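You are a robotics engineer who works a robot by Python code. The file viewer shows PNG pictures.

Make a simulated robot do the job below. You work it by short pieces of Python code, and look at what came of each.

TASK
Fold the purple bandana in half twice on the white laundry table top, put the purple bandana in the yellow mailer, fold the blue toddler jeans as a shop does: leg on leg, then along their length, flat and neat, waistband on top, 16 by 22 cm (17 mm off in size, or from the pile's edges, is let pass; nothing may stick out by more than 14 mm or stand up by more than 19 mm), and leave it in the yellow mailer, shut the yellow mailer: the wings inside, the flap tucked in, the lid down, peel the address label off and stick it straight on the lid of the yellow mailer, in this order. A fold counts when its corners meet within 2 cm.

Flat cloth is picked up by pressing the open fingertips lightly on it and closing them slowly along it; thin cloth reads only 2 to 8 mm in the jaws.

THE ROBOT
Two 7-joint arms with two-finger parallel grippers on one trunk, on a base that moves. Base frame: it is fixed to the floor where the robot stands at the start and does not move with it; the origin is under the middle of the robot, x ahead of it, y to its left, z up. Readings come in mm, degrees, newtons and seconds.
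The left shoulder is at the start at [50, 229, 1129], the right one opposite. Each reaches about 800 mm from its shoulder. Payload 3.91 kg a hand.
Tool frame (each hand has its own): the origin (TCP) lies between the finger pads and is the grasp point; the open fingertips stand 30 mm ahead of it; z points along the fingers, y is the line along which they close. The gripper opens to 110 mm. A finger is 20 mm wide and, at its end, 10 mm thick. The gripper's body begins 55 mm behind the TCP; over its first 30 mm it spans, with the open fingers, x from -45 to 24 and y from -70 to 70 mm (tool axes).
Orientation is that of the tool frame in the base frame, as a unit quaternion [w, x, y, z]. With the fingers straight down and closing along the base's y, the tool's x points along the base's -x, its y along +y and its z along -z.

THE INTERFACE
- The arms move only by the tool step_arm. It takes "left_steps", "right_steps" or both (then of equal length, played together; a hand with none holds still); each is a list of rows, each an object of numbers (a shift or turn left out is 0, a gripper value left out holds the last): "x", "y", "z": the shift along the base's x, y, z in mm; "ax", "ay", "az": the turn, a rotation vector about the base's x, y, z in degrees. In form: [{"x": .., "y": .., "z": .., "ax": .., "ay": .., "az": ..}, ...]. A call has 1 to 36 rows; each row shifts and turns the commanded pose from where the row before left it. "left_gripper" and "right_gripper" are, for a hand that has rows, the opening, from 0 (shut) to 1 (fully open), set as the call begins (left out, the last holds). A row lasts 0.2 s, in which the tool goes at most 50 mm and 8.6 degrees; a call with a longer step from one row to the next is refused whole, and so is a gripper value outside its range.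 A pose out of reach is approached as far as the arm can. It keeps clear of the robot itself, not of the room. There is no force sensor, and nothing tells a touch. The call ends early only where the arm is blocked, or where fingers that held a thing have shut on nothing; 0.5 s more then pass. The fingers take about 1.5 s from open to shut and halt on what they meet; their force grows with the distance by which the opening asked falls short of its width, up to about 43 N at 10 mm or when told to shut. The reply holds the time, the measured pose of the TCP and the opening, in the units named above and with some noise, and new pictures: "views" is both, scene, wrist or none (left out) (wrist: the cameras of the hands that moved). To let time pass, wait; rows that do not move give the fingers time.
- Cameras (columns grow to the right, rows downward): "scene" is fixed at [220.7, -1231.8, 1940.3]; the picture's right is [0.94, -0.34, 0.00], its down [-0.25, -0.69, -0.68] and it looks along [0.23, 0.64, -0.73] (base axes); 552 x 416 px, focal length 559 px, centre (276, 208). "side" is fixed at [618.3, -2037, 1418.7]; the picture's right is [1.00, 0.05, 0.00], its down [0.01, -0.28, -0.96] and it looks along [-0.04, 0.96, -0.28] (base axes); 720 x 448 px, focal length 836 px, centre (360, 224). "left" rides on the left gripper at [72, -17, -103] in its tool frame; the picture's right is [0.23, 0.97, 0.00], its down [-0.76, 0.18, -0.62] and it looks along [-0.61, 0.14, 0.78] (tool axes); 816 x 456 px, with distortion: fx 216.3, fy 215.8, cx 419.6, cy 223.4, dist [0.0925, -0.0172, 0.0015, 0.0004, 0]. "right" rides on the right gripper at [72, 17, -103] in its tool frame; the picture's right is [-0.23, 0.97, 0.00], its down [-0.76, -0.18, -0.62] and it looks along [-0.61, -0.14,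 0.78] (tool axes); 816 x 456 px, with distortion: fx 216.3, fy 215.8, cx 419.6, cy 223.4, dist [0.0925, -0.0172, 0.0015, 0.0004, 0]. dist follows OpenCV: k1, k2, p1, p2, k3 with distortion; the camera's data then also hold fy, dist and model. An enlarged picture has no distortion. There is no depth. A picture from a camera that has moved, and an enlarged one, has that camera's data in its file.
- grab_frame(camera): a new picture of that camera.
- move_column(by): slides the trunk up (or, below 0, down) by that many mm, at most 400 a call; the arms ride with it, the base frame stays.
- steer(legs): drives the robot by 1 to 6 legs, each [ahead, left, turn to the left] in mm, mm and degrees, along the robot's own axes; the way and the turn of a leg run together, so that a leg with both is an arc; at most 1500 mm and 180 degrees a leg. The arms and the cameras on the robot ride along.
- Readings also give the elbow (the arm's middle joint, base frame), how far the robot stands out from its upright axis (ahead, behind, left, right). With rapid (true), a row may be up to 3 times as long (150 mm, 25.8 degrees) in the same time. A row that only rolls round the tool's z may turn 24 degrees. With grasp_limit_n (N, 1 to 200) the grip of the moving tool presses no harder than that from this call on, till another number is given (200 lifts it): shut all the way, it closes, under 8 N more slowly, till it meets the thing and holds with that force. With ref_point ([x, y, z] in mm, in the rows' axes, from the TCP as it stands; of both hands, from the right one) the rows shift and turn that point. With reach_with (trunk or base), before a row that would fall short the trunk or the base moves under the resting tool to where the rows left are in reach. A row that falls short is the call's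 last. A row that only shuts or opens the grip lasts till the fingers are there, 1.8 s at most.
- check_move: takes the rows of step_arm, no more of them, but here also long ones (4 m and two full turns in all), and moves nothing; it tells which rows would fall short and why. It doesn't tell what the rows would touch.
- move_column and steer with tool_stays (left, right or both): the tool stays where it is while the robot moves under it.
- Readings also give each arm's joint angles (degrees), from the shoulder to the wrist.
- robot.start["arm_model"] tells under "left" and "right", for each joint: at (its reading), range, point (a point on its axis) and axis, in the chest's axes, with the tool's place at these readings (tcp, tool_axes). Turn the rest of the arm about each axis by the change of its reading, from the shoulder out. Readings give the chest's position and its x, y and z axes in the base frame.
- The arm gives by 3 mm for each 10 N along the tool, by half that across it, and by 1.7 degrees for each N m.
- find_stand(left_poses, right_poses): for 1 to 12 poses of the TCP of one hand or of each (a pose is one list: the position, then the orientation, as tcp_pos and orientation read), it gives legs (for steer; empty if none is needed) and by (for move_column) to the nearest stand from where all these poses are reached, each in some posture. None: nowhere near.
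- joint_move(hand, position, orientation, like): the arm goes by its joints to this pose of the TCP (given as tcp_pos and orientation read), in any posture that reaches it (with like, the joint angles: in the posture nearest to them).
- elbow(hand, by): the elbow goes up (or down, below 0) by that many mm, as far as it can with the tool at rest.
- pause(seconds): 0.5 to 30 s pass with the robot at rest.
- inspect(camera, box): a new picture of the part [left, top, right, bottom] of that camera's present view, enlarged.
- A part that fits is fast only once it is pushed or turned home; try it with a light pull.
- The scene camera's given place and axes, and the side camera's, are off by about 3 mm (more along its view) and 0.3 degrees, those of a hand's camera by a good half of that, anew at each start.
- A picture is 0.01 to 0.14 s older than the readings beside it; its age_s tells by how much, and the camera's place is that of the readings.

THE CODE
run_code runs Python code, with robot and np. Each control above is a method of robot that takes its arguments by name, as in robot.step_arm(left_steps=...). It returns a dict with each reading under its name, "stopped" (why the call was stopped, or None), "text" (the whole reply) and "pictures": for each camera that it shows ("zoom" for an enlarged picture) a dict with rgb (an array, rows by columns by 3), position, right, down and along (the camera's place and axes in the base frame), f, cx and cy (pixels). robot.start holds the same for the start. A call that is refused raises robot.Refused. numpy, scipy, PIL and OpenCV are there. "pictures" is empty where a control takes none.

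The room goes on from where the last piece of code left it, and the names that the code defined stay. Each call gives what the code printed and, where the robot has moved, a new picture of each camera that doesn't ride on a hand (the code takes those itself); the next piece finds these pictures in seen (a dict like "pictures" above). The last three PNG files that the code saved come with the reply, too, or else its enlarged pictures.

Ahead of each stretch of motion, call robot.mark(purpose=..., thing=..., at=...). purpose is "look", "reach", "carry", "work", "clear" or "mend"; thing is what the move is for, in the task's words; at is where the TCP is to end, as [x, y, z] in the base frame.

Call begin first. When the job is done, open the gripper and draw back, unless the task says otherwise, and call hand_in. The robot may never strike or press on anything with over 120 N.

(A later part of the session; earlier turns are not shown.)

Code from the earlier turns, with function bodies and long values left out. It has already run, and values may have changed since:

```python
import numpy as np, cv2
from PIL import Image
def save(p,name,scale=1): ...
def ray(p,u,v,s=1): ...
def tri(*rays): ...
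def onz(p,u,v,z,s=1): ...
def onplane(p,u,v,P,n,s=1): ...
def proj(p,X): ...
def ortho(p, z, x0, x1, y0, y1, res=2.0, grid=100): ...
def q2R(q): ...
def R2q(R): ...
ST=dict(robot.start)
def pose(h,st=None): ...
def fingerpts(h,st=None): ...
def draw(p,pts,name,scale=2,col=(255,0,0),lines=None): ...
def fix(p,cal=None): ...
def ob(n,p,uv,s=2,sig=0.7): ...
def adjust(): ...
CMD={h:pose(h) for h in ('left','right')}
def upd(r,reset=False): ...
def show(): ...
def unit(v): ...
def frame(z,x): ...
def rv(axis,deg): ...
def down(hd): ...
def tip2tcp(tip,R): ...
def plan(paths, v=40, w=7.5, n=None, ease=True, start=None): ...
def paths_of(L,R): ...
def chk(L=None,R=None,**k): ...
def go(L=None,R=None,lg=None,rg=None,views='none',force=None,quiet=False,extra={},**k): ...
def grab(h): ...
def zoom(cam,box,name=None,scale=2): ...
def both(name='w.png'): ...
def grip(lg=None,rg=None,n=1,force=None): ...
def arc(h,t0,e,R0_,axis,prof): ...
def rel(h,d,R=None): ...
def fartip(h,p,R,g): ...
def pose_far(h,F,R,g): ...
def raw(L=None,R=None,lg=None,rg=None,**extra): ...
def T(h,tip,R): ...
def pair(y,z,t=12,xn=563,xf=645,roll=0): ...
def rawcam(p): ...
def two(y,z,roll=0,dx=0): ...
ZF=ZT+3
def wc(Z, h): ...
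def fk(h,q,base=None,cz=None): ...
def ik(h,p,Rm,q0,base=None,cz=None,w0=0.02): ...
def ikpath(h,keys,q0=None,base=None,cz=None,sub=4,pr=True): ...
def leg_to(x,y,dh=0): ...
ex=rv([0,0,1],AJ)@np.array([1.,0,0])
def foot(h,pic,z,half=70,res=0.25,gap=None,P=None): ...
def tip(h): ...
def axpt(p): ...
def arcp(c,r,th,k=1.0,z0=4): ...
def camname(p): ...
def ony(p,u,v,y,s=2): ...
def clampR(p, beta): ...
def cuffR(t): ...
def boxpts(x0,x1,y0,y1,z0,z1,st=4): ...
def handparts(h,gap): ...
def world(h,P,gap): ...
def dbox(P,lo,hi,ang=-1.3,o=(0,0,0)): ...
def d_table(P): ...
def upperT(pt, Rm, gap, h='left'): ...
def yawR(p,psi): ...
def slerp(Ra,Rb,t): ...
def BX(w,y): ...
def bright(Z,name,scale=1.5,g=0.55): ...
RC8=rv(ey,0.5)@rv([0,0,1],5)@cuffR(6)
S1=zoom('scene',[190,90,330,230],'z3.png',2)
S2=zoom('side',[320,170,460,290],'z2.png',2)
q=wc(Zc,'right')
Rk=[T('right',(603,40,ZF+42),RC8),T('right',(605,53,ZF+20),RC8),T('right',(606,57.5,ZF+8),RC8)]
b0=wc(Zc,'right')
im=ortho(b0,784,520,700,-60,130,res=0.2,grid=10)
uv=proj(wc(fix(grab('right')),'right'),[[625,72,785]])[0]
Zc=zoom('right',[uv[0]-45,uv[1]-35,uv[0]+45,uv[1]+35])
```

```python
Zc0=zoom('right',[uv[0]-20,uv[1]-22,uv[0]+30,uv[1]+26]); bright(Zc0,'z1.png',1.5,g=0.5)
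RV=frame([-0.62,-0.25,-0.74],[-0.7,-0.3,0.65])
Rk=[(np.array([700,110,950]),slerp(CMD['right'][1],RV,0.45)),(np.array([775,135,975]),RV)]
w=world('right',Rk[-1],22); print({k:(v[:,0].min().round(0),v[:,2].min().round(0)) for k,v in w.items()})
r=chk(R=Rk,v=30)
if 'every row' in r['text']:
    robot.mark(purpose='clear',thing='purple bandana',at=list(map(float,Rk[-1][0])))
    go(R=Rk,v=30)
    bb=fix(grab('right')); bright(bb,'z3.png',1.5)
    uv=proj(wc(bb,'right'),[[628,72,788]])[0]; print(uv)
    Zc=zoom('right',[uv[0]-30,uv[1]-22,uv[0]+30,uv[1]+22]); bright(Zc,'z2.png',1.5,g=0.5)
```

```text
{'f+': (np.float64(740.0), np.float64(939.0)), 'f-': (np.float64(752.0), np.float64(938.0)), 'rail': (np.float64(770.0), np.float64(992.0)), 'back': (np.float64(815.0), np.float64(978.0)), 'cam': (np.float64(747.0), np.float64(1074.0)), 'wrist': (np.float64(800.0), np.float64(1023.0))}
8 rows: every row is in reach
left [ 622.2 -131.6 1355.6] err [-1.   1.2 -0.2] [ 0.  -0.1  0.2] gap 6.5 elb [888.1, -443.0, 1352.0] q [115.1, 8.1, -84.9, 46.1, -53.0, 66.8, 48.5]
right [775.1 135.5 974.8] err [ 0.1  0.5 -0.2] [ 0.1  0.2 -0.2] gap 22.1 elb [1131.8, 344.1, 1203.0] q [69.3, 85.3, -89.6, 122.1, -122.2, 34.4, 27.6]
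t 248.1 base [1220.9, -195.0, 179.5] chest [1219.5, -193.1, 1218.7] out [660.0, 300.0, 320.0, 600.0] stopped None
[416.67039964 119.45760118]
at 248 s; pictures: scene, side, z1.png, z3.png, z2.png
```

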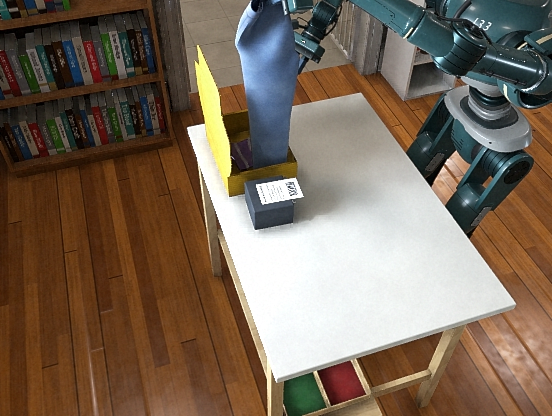

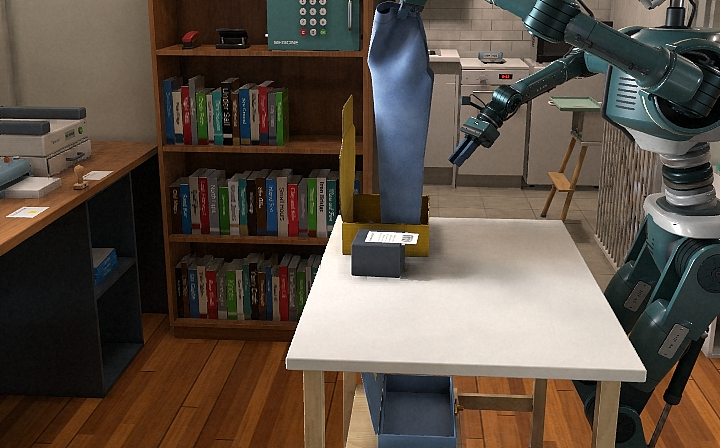

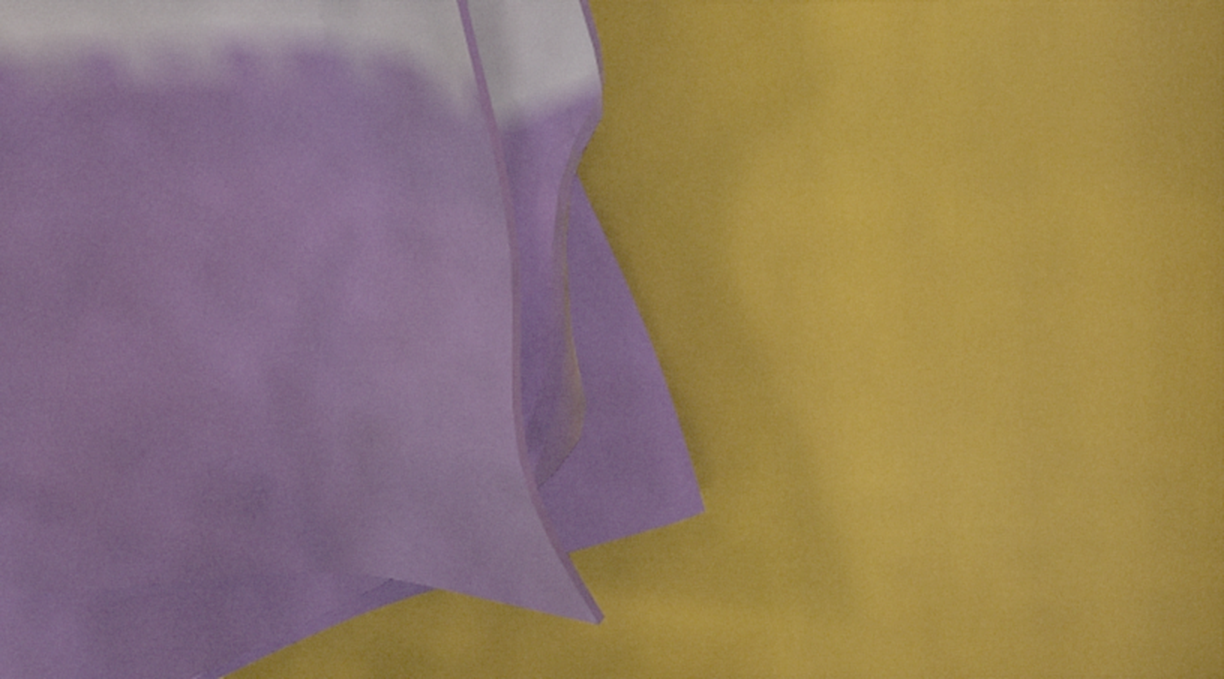

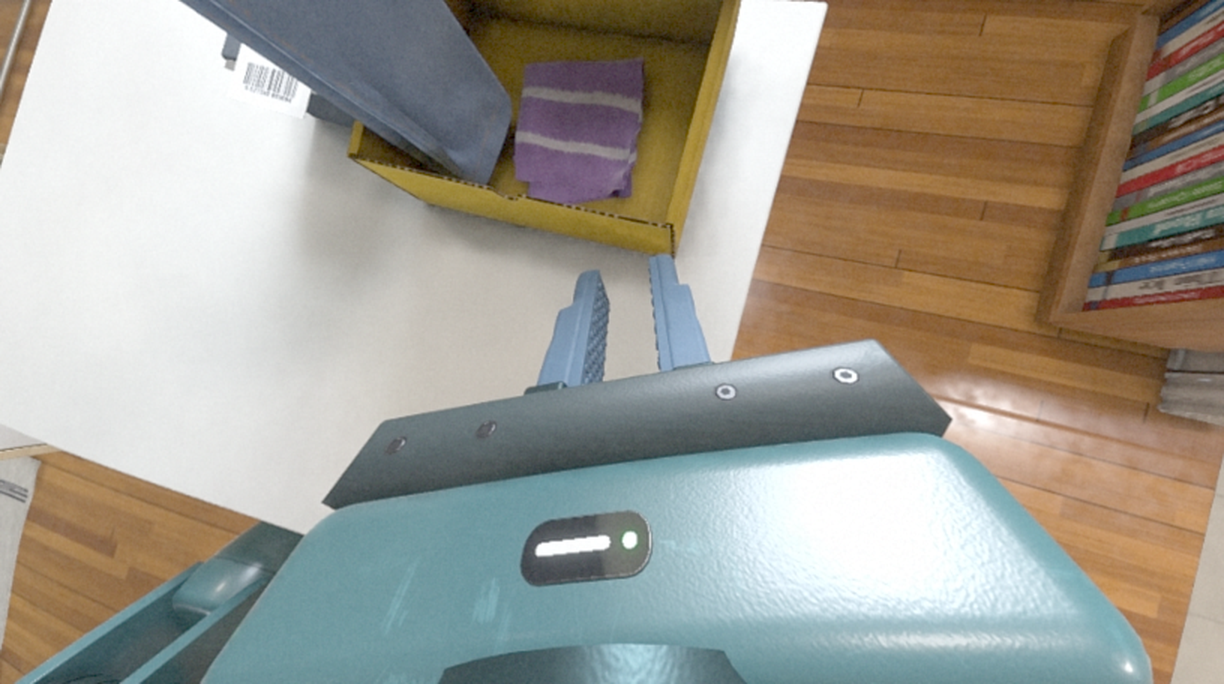

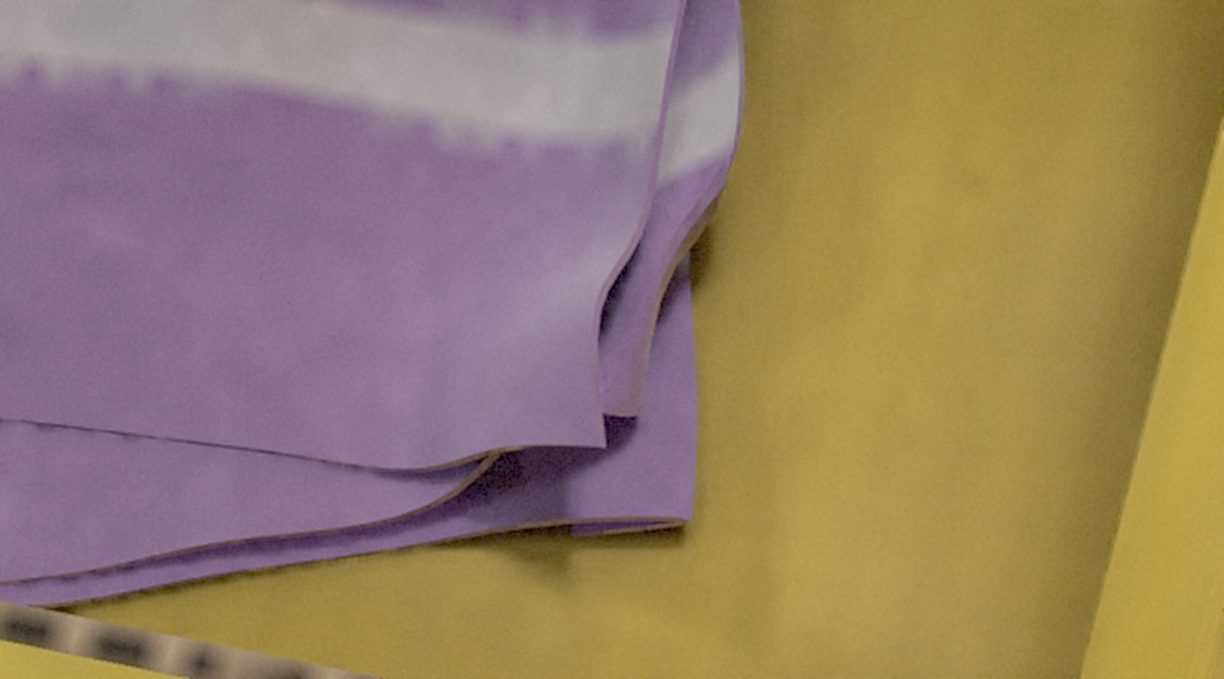

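```python
show()
a,b=both('w.png')
Zs=zoom('side',[250,60,520,420],'s.png',2)
Zc=zoom('scene',[180,60,460,330],'c.png',2)
```

```text
left [ 622.2 -131.6 1355.6] err [-1.   1.2 -0.2] [ 0.  -0.1  0.2] gap 6.5 elb [888.1, -443.0, 1352.0] q [115.1, 8.1, -84.9, 46.1, -53.0, 66.8, 48.5]
right [775.1 135.5 974.8] err [ 0.1  0.5 -0.2] [ 0.1  0.2 -0.2] gap 22.1 elb [1131.8, 344.1, 1203.0] q [69.3, 85.3, -89.6, 122.1, -122.2, 34.4, 27.6]
t 248.1 base [1220.9, -195.0, 179.5] chest [1219.5, -193.1, 1218.7] out [660.0, 300.0, 320.0, 600.0] stopped None
at 248 s; pictures: w.png, s.png, c.png
```

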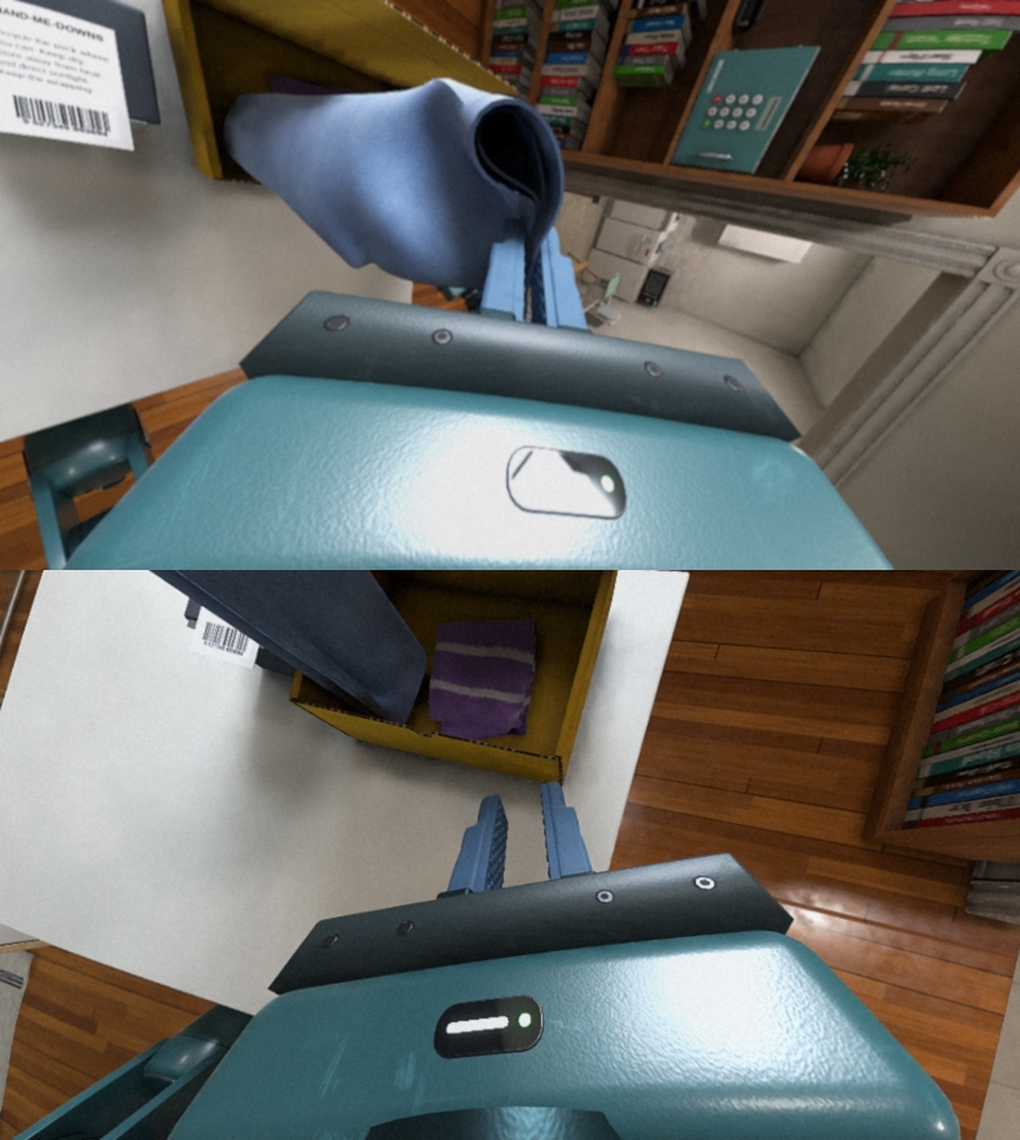

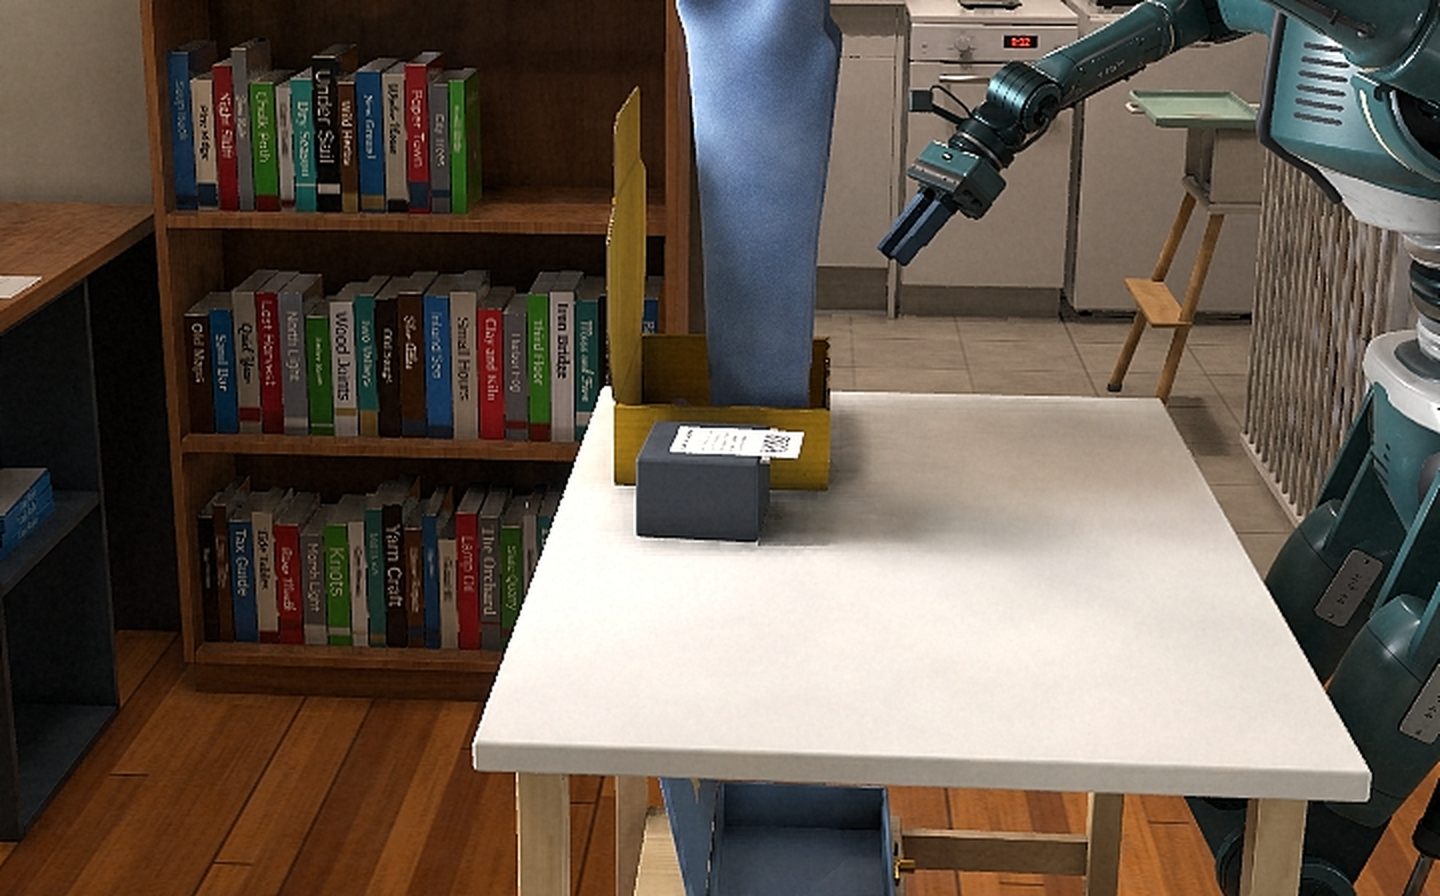

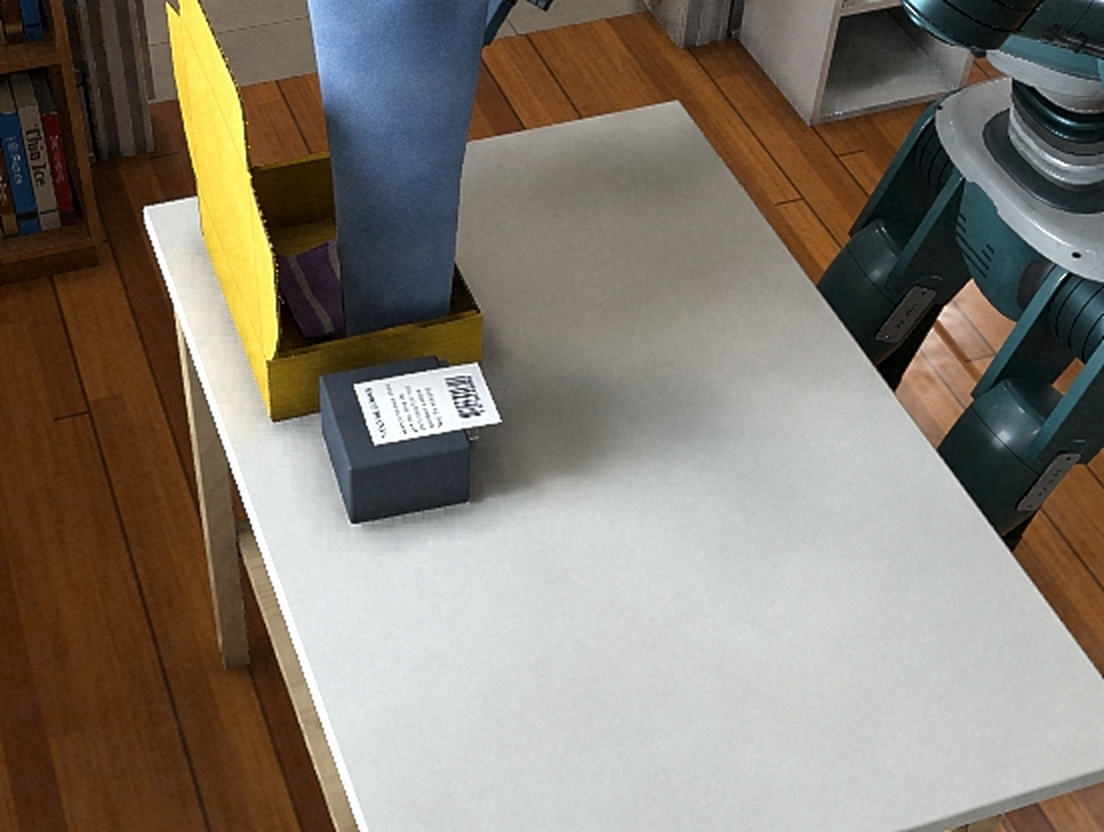

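```python
Z=zoom('right',[200,0,500,190],'r.png',1.6)
bright(Z,'r.png',1.5)
def clear(h,P,gap):
    W=world(h,P,gap); out={}
    obs={'wall-y':((480,-146,780),(690,-127,859)),'wall+y':((484,125,780),(694,142,859)),'front':((679,-146,780),(692,142,859)),'lid':((478,-195,780),(492,195,1130)),'disp':((511,-290,780),(660,-170,854))}
    for o,(lo,hi) in obs.items():
        d=min((dbox(v,lo,hi,0),k) for k,v in W.items()); out[o]=(round(d[0]),d[1])
    return out
for p_,b_ in [(50,16),(55,16),(60,16),(65,16),(60,8)]:
    for g in (7,20):
        print(p_,b_,g,clear('left',T('left',(569,-70,820),clampR(p_,b_)),g))
base=[1221,-195,155.5]
q,_,_=ik('left',*pose('left'),ST['left_joint angles'],base)
print(q.round(0), fk('left',q,base)[2][0], fk('left',q,base)[2][1])
keys=[T('left',(600,-10,1355),clampR(45,16)),T('left',(600,-110,1208),clampR(50,16)),T('left',(590,-50,1120),clampR(55,16)),T('left',(574,100,1000),clampR(60,16)),T('left',(570,0,900),clampR(60,16)),T('left',(569,-70,820),clampR(60,16))]
ikpath('left',keys,q,base)
q2=ik('right',*pose('right'),ST['right_joint angles'],base); print(q2)
for k in keys: print(clear('left',k,7))
```

```text
50 16 7 {'wall-y': (-2, 'rail'), 'wall+y': (183, 'f+'), 'front': (44, 'back'), 'lid': (11, 'cam'), 'disp': (-1, 'rail')}
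50 16 20 {'wall-y': (-5, 'f-'), 'wall+y': (178, 'f+'), 'front': (44, 'back'), 'lid': (11, 'cam'), 'disp': (-1, 'rail')}
55 16 7 {'wall-y': (1, 'rail'), 'wall+y': (183, 'f+'), 'front': (45, 'back'), 'lid': (12, 'cam'), 'disp': (6, 'rail')}
55 16 20 {'wall-y': (-1, 'f-'), 'wall+y': (177, 'f+'), 'front': (45, 'back'), 'lid': (12, 'cam'), 'disp': (6, 'rail')}
60 16 7 {'wall-y': (4, 'rail'), 'wall+y': (182, 'f+'), 'front': (46, 'back'), 'lid': (12, 'cam'), 'disp': (13, 'rail')}
60 16 20 {'wall-y': (4, 'rail'), 'wall+y': (177, 'f+'), 'front': (46, 'back'), 'lid': (12, 'cam'), 'disp': (13, 'rail')}
65 16 7 {'wall-y': (8, 'rail'), 'wall+y': (182, 'f+'), 'front': (48, 'back'), 'lid': (12, 'cam'), 'disp': (19, 'rail')}
65 16 20 {'wall-y': (8, 'rail'), 'wall+y': (176, 'f+'), 'front': (48, 'back'), 'lid': (12, 'cam'), 'disp': (19, 'rail')}
60 8 7 {'wall-y': (10, 'rail'), 'wall+y': (183, 'f+'), 'front': (59, 'back'), 'lid': (-7, 'cam'), 'disp': (13, 'rail')}
60 8 20 {'wall-y': (5, 'f-'), 'wall+y': (177, 'f+'), 'front': (59, 'back'), 'lid': (-7, 'cam'), 'disp': (13, 'rail')}
[120.  47. -87.  80. -65.  66.  68.] [1107.24342871 -324.04496305 1218.7       ] [1080.53718389 -382.6464689  1218.7       ]
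left [ 611.  -29. 1375.] q [118.  25. -85.  57. -70.  71.  67.] err 0.0 0.0 elb [ 803. -381. 1358.]
left [ 611. -127. 1229.] q [106.  49. -86.  88. -78.  64.  69.] err 0.0 0.0 elb [ 799. -498. 1280.]
left [ 601.  -65. 1143.] q [ 97.  39. -87.  83. -88.  60.  73.] err 0.0 0.0 elb [ 777. -441. 1251.]
left [ 585.   87. 1024.] q [ 86.   5. -88.  42. -94.  54.  64.] err 0.0 0.0 elb [ 796. -260. 1196.]
left [581. -13. 924.] q [  75.   23.  -89.   61. -101.   45.   67.] err 0.0 0.0 elb [ 780. -360. 1144.]
left [580. -83. 844.] q [  65.   31.  -88.   63. -102.   38.   60.] err 0.0 0.0 elb [ 793. -408. 1104.]
(array([  74.76446171,   46.73408776,  -88.8643446 ,  101.33773981,
       -111.76629373,   40.786988  ,   12.91582788]), np.float64(0.005212356584927237), np.float64(0.002433695997666847))
{'wall-y': (497, 'f-'), 'wall+y': (505, 'f-'), 'front': (489, 'f-'), 'lid': (239, 'f-'), 'disp': (513, 'f-')}
{'wall-y': (338, 'f-'), 'wall+y': (417, 'f-'), 'front': (345, 'f-'), 'lid': (121, 'f-'), 'disp': (347, 'f-')}
{'wall-y': (260, 'f-'), 'wall+y': (312, 'f-'), 'front': (263, 'f-'), 'lid': (88, 'f-'), 'disp': (279, 'f-')}
{'wall-y': (226, 'rail'), 'wall+y': (137, 'f-'), 'front': (163, 'f-'), 'lid': (17, 'cam'), 'disp': (259, 'rail')}
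{'wall-y': (88, 'rail'), 'wall+y': (121, 'f+'), 'front': (101, 'rail'), 'lid': (13, 'cam'), 'disp': (117, 'rail')}
{'wall-y': (4, 'rail'), 'wall+y': (182, 'f+'), 'front': (46, 'back'), 'lid': (12, 'cam'), 'disp': (13, 'rail')}
at 248 s; pictures: r.png
```

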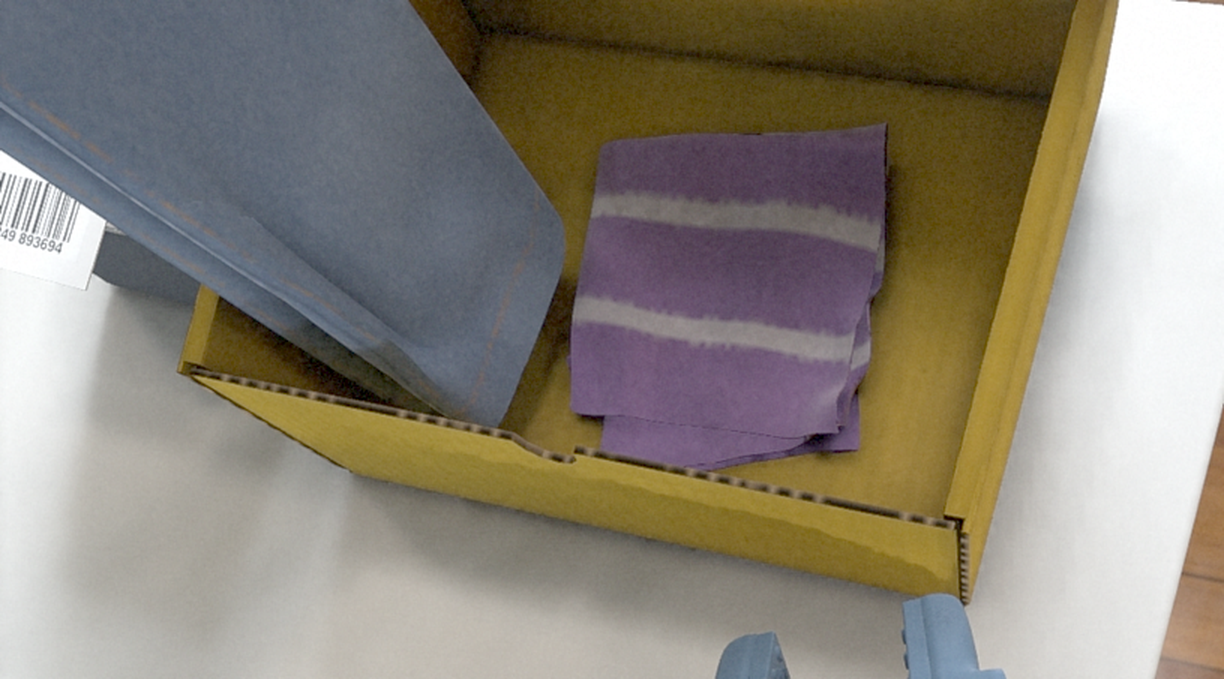

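```python
Z=zoom('right',[320,30,450,150],'r.png',1.6)
bright(Z,'r.png',1.6)
Zw=wc(Z,'right')
im=ortho(Zw,784,500,700,-90,110,0.25,20)
im=(255*(im/255.)**0.55).astype(np.uint8)
Image.fromarray(im).save('o.png')
print(Z['position'],Z['rgb'].shape)
```

```text
[ 782.75261707  156.06577964 1101.31528684] (453, 816, 3)
at 248 s; pictures: r.png, o.png
```

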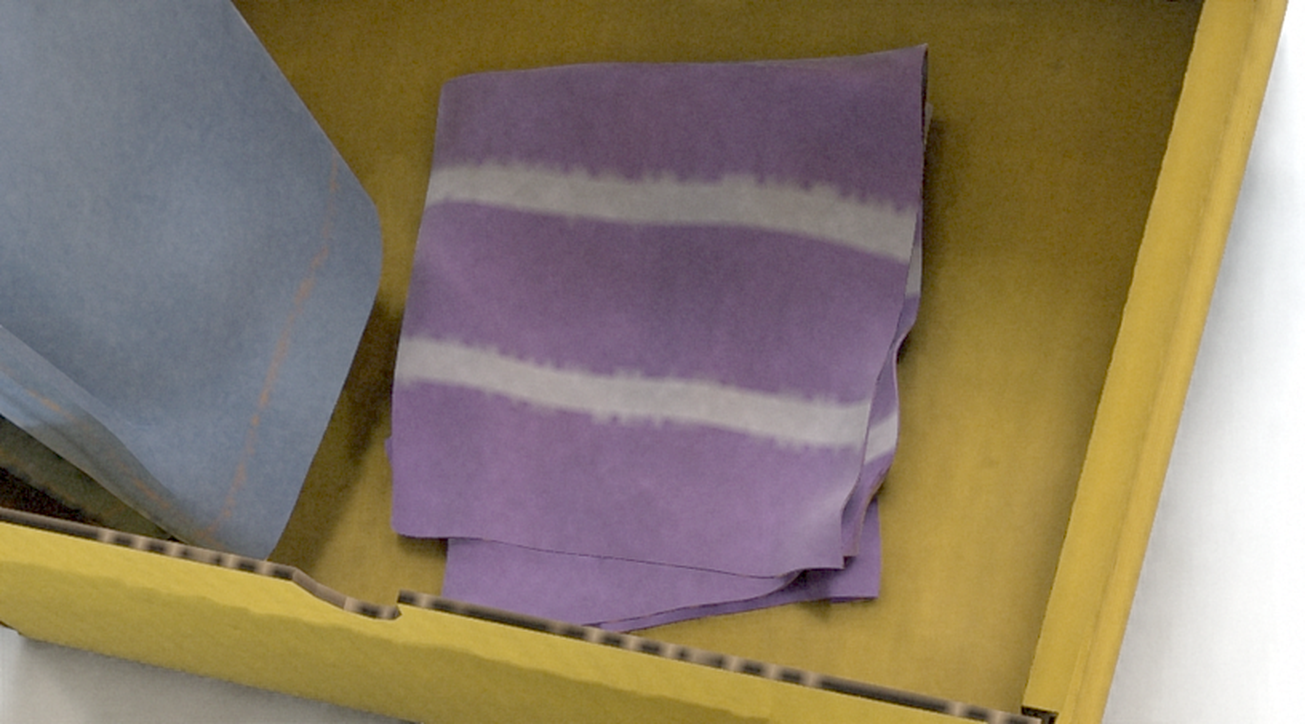

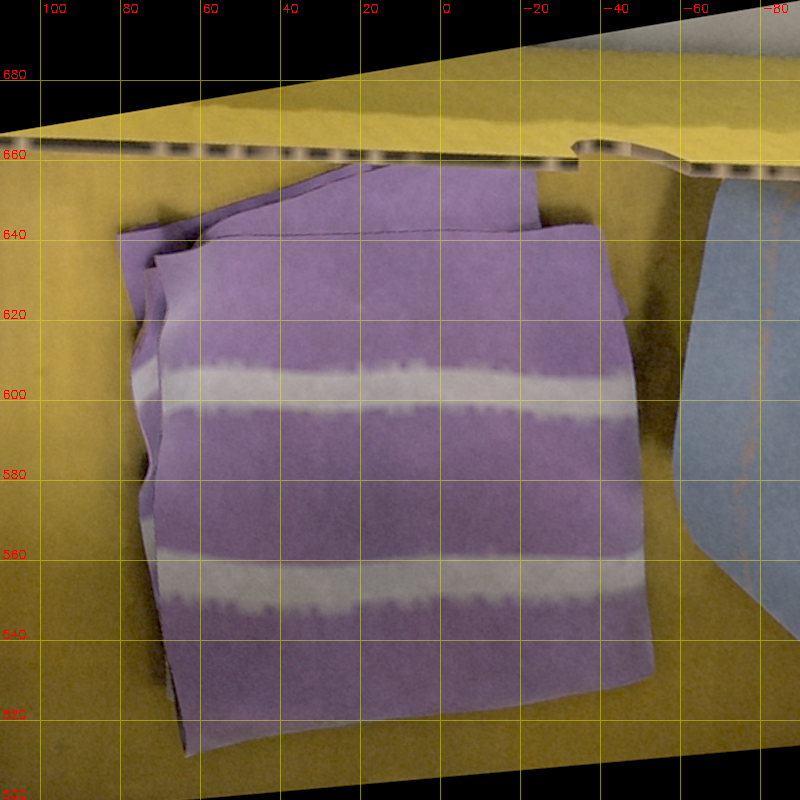

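```python
print(cuffR(0).round(2))
def leanR(ly,lx=0):  # right hand, camera on -x side, body leaning toward +y by ly and toward +x by lx
    z=unit(np.array([-np.tan(np.radians(lx)),-np.tan(np.radians(ly)),-1.])); return frame(z,-ex)
RD=leanR(14,0)
keys=[T('right',(690,40,915),slerp(CMD['right'][1],RD,0.6)),T('right',(634,-22,850),RD),T('right',(628,-36,815),RD)]
ikpath('right',keys+[T('right',(628,-40,786),RD),T('right',(652,-30,786),RD)])
for k in keys+[T('right',(652,-30,786),RD)]: print(clear('right',k,6))
r=chk(R=keys)
```

```text
[[-1.    0.03  0.  ]
 [ 0.03  1.    0.  ]
 [ 0.    0.   -1.  ]]
right [700.  48. 951.] q [  74.   54.  -84.   97. -102.   63.   35.] err 0.0 0.0 elb [ 984.  276. 1165.]
right [636. -13. 887.] q [ 72.  27. -85.  56. -88.  72.  27.] err 0.0 0.0 elb [ 901.  159. 1134.]
right [630. -27. 852.] q [ 70.  22. -86.  48. -88.  69.  24.] err 0.0 0.0 elb [ 896.  132. 1118.]
right [630. -31. 823.] q [ 67.  18. -86.  42. -89.  67.  21.] err 0.0 0.0 elb [ 896.  116. 1104.]
right [654. -21. 823.] q [ 66.  25. -86.  54. -91.  66.  27.] err 0.0 0.0 elb [ 909.  151. 1103.]
{'wall-y': (165, 'f-'), 'wall+y': (88, 'f+'), 'front': (51, 'f+'), 'lid': (129, 'cam'), 'disp': (208, 'f-')}
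{'wall-y': (92, 'f-'), 'wall+y': (93, 'rail'), 'front': (35, 'f+'), 'lid': (42, 'cam'), 'disp': (135, 'f-')}
{'wall-y': (77, 'rail'), 'wall+y': (89, 'rail'), 'front': (35, 'back'), 'lid': (36, 'cam'), 'disp': (115, 'rail')}
{'wall-y': (67, 'rail'), 'wall+y': (76, 'rail'), 'front': (2, 'rail'), 'lid': (60, 'cam'), 'disp': (110, 'rail')}
10 rows: every row is in reach
at 248 s; pictures: scene, side
```

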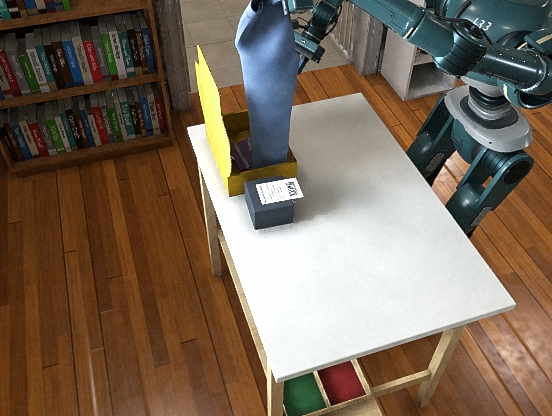

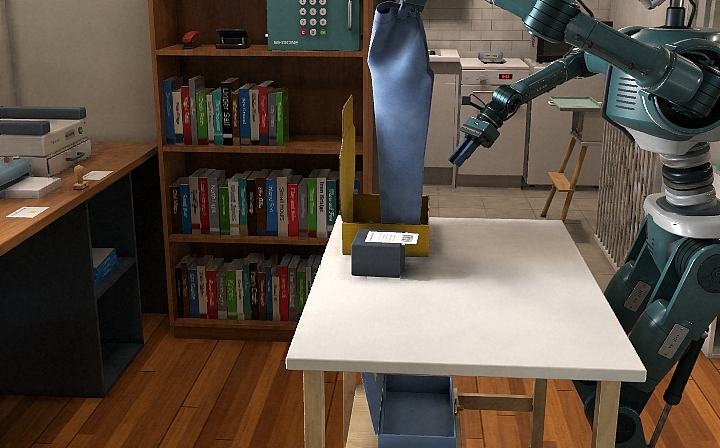

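```python
RD=leanR(12,-5)
for k in [T('right',(628,-36,786),RD),T('right',(654,-30,786),RD)]: print(clear('right',k,6))
robot.mark(purpose='mend',thing='purple bandana',at=[636,-5,880])
go(R=[T('right',(700,50,915),slerp(CMD['right'][1],RD,0.6)),T('right',(638,-8,845),RD)],rg=6)
Z=zoom('right',[290,130,560,330],'r.png',1.6); bright(Z,'r.png',1.6)
Zw=wc(Z,'right')
im=ortho(Zw,783,560,700,-90,110,0.2,20)
Image.fromarray((255*(im/255.)**0.55).astype(np.uint8)).save('o.png')
```

```text
{'wall-y': (57, 'rail'), 'wall+y': (86, 'rail'), 'front': (17, 'back'), 'lid': (22, 'cam'), 'disp': (100, 'rail')}
{'wall-y': (63, 'rail'), 'wall+y': (80, 'rail'), 'front': (7, 'rail'), 'lid': (48, 'cam'), 'disp': (106, 'rail')}
left [ 622.4 -131.5 1355.9] err [-0.8  1.3  0.1] [ 0.  -0.1  0.2] gap 6.5 elb [888.1, -443.0, 1352.0] q [115.0, 8.2, -85.0, 46.3, -53.1, 66.7, 48.5]
right [6.375e+02 7.000e-01 8.810e+02] err [ 0.6  0.8 -0.8] [-0.1 -0.4  0. ] gap 5.8 elb [893.2, 145.9, 1137.1] q [73.5, 23.8, -87.6, 48.7, -85.0, 76.8, 22.9]
t 250.4 base [1221.0, -195.0, 179.5] chest [1219.6, -193.0, 1219.5] out [690.0, 300.0, 320.0, 400.0] stopped None
at 250 s; pictures: scene, side, r.png, o.png
```

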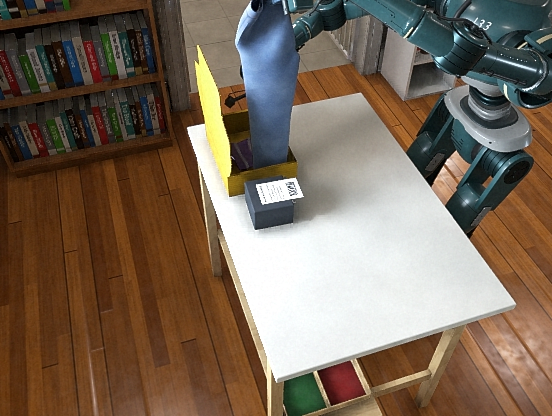

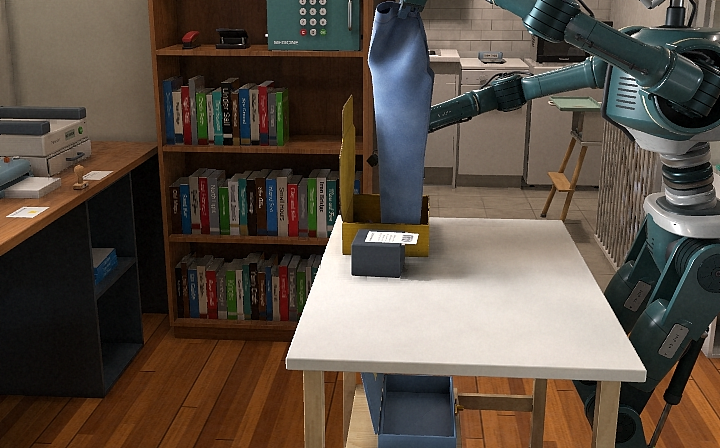

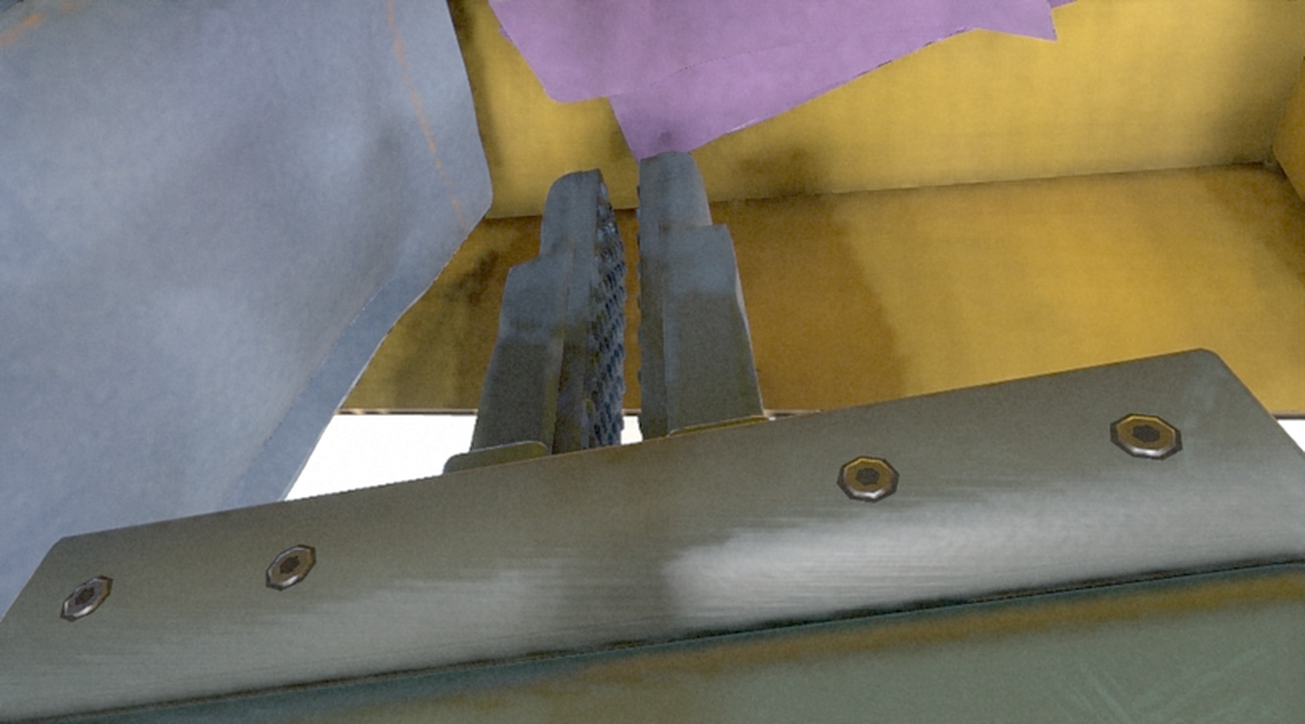

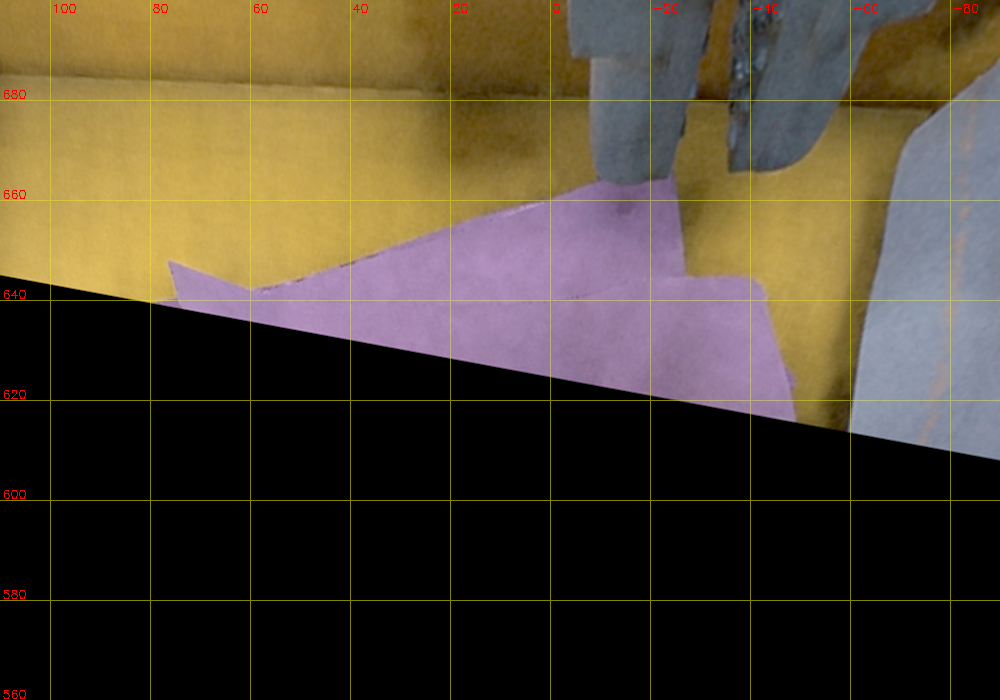

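```python
robot.mark(purpose='mend',thing='purple bandana',at=[629,-36,825])
go(R=[T('right',(632,-38,812),RD),T('right',(630,-43,788),RD)],v=25)
Z=zoom('right',[270,90,560,300],'r.png',1.6); bright(Z,'r.png',1.6)
```

```text
left [ 622.4 -131.6 1355.9] err [-0.8  1.2  0.1] [ 0.  -0.1  0.2] gap 6.5 elb [888.1, -443.0, 1352.0] q [115.0, 8.2, -85.0, 46.3, -53.1, 66.7, 48.5]
right [629.1 -34.4 824.9] err [0.2 0.7 0.1] [-0.2 -0.  -0.1] gap 6.1 elb [886.0, 84.9, 1109.0] q [68.8, 12.2, -87.8, 31.9, -85.5, 72.2, 17.0]
t 252.0 base [1221.0, -194.9, 179.5] chest [1219.6, -193.1, 1219.4] out [700.0, 300.0, 320.0, 330.0] stopped None
at 252 s; pictures: scene, side, r.png
```

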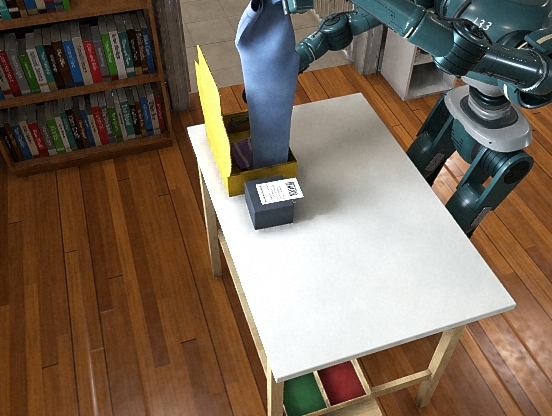

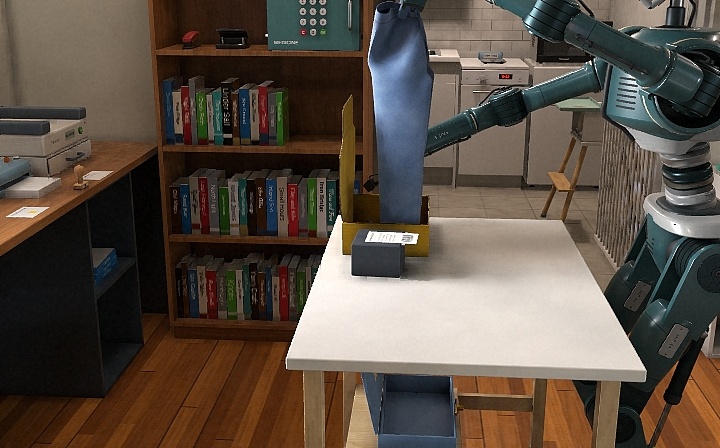

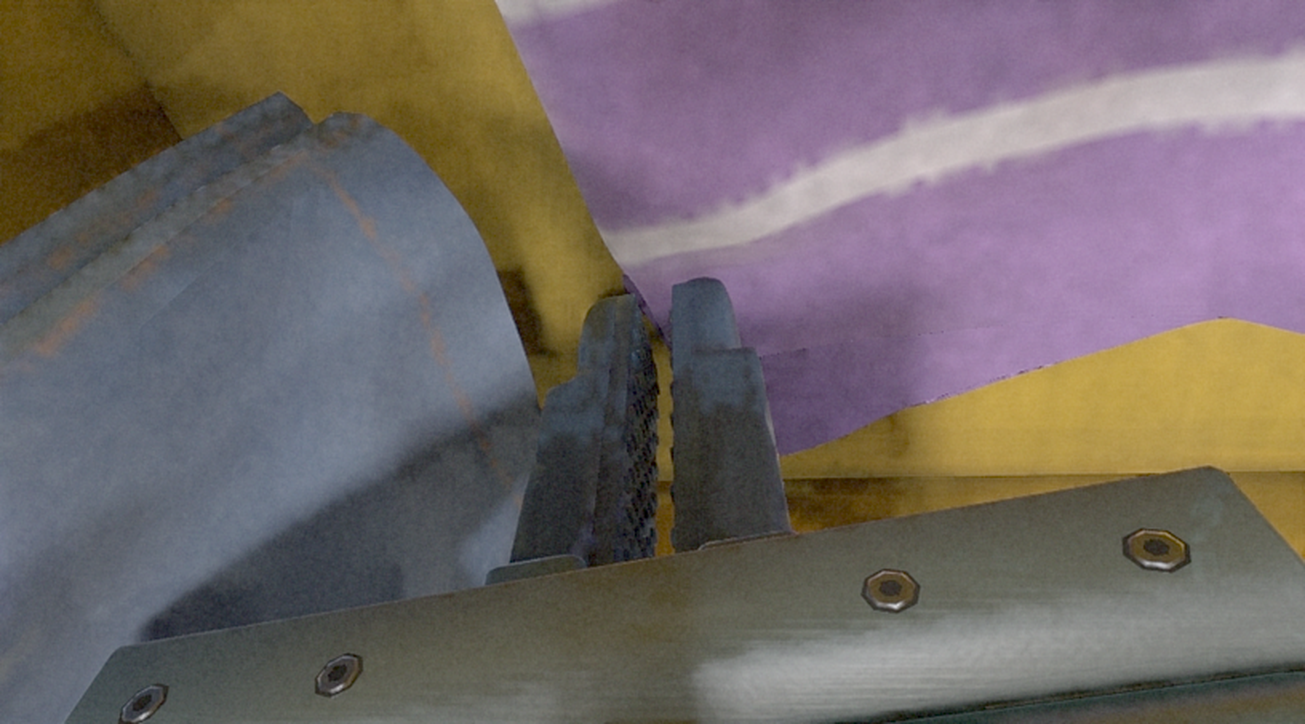

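```python
robot.mark(purpose='mend',thing='purple bandana',at=[650,-26,822])
def zerr(h): return pose(h)[0][2]-CMD[h][0][2]
go(R=[rel('right',(0,0,-2.5))],quiet=True); print(zerr('right'))
if zerr('right')<0.6:
    go(R=[rel('right',(0,0,-1.2))],quiet=True); print(zerr('right'))
Z0=zoom('right',[270,40,620,300]); 
go(R=[rel('right',(14,5,0))],v=5)
Z=zoom('right',[270,40,620,300],'r.png',1.6); bright(Z,'r.png',1.6); bright(Z0,'r0.png',1.6)
```

```text
1.76243577305479
left [ 622.5 -131.7 1355.9] err [-0.7  1.1  0.1] [ 0.  -0.1  0.2] gap 6.5 elb [888.1, -443.0, 1352.0] q [115.0, 8.2, -84.9, 46.3, -53.0, 66.7, 48.5]
right [642.2 -29.6 823.4] err [-0.7  0.5  1.1] [-0.1  0.1 -0.1] gap 5.8 elb [891.9, 110.9, 1109.0] q [68.3, 17.2, -88.6, 41.1, -86.5, 71.0, 21.4]
t 253.8 base [1221.0, -195.0, 179.5] chest [1219.8, -193.2, 1219.4] out [690.0, 300.0, 320.0, 360.0] stopped None
at 254 s; pictures: scene, side, r.png, r0.png
```

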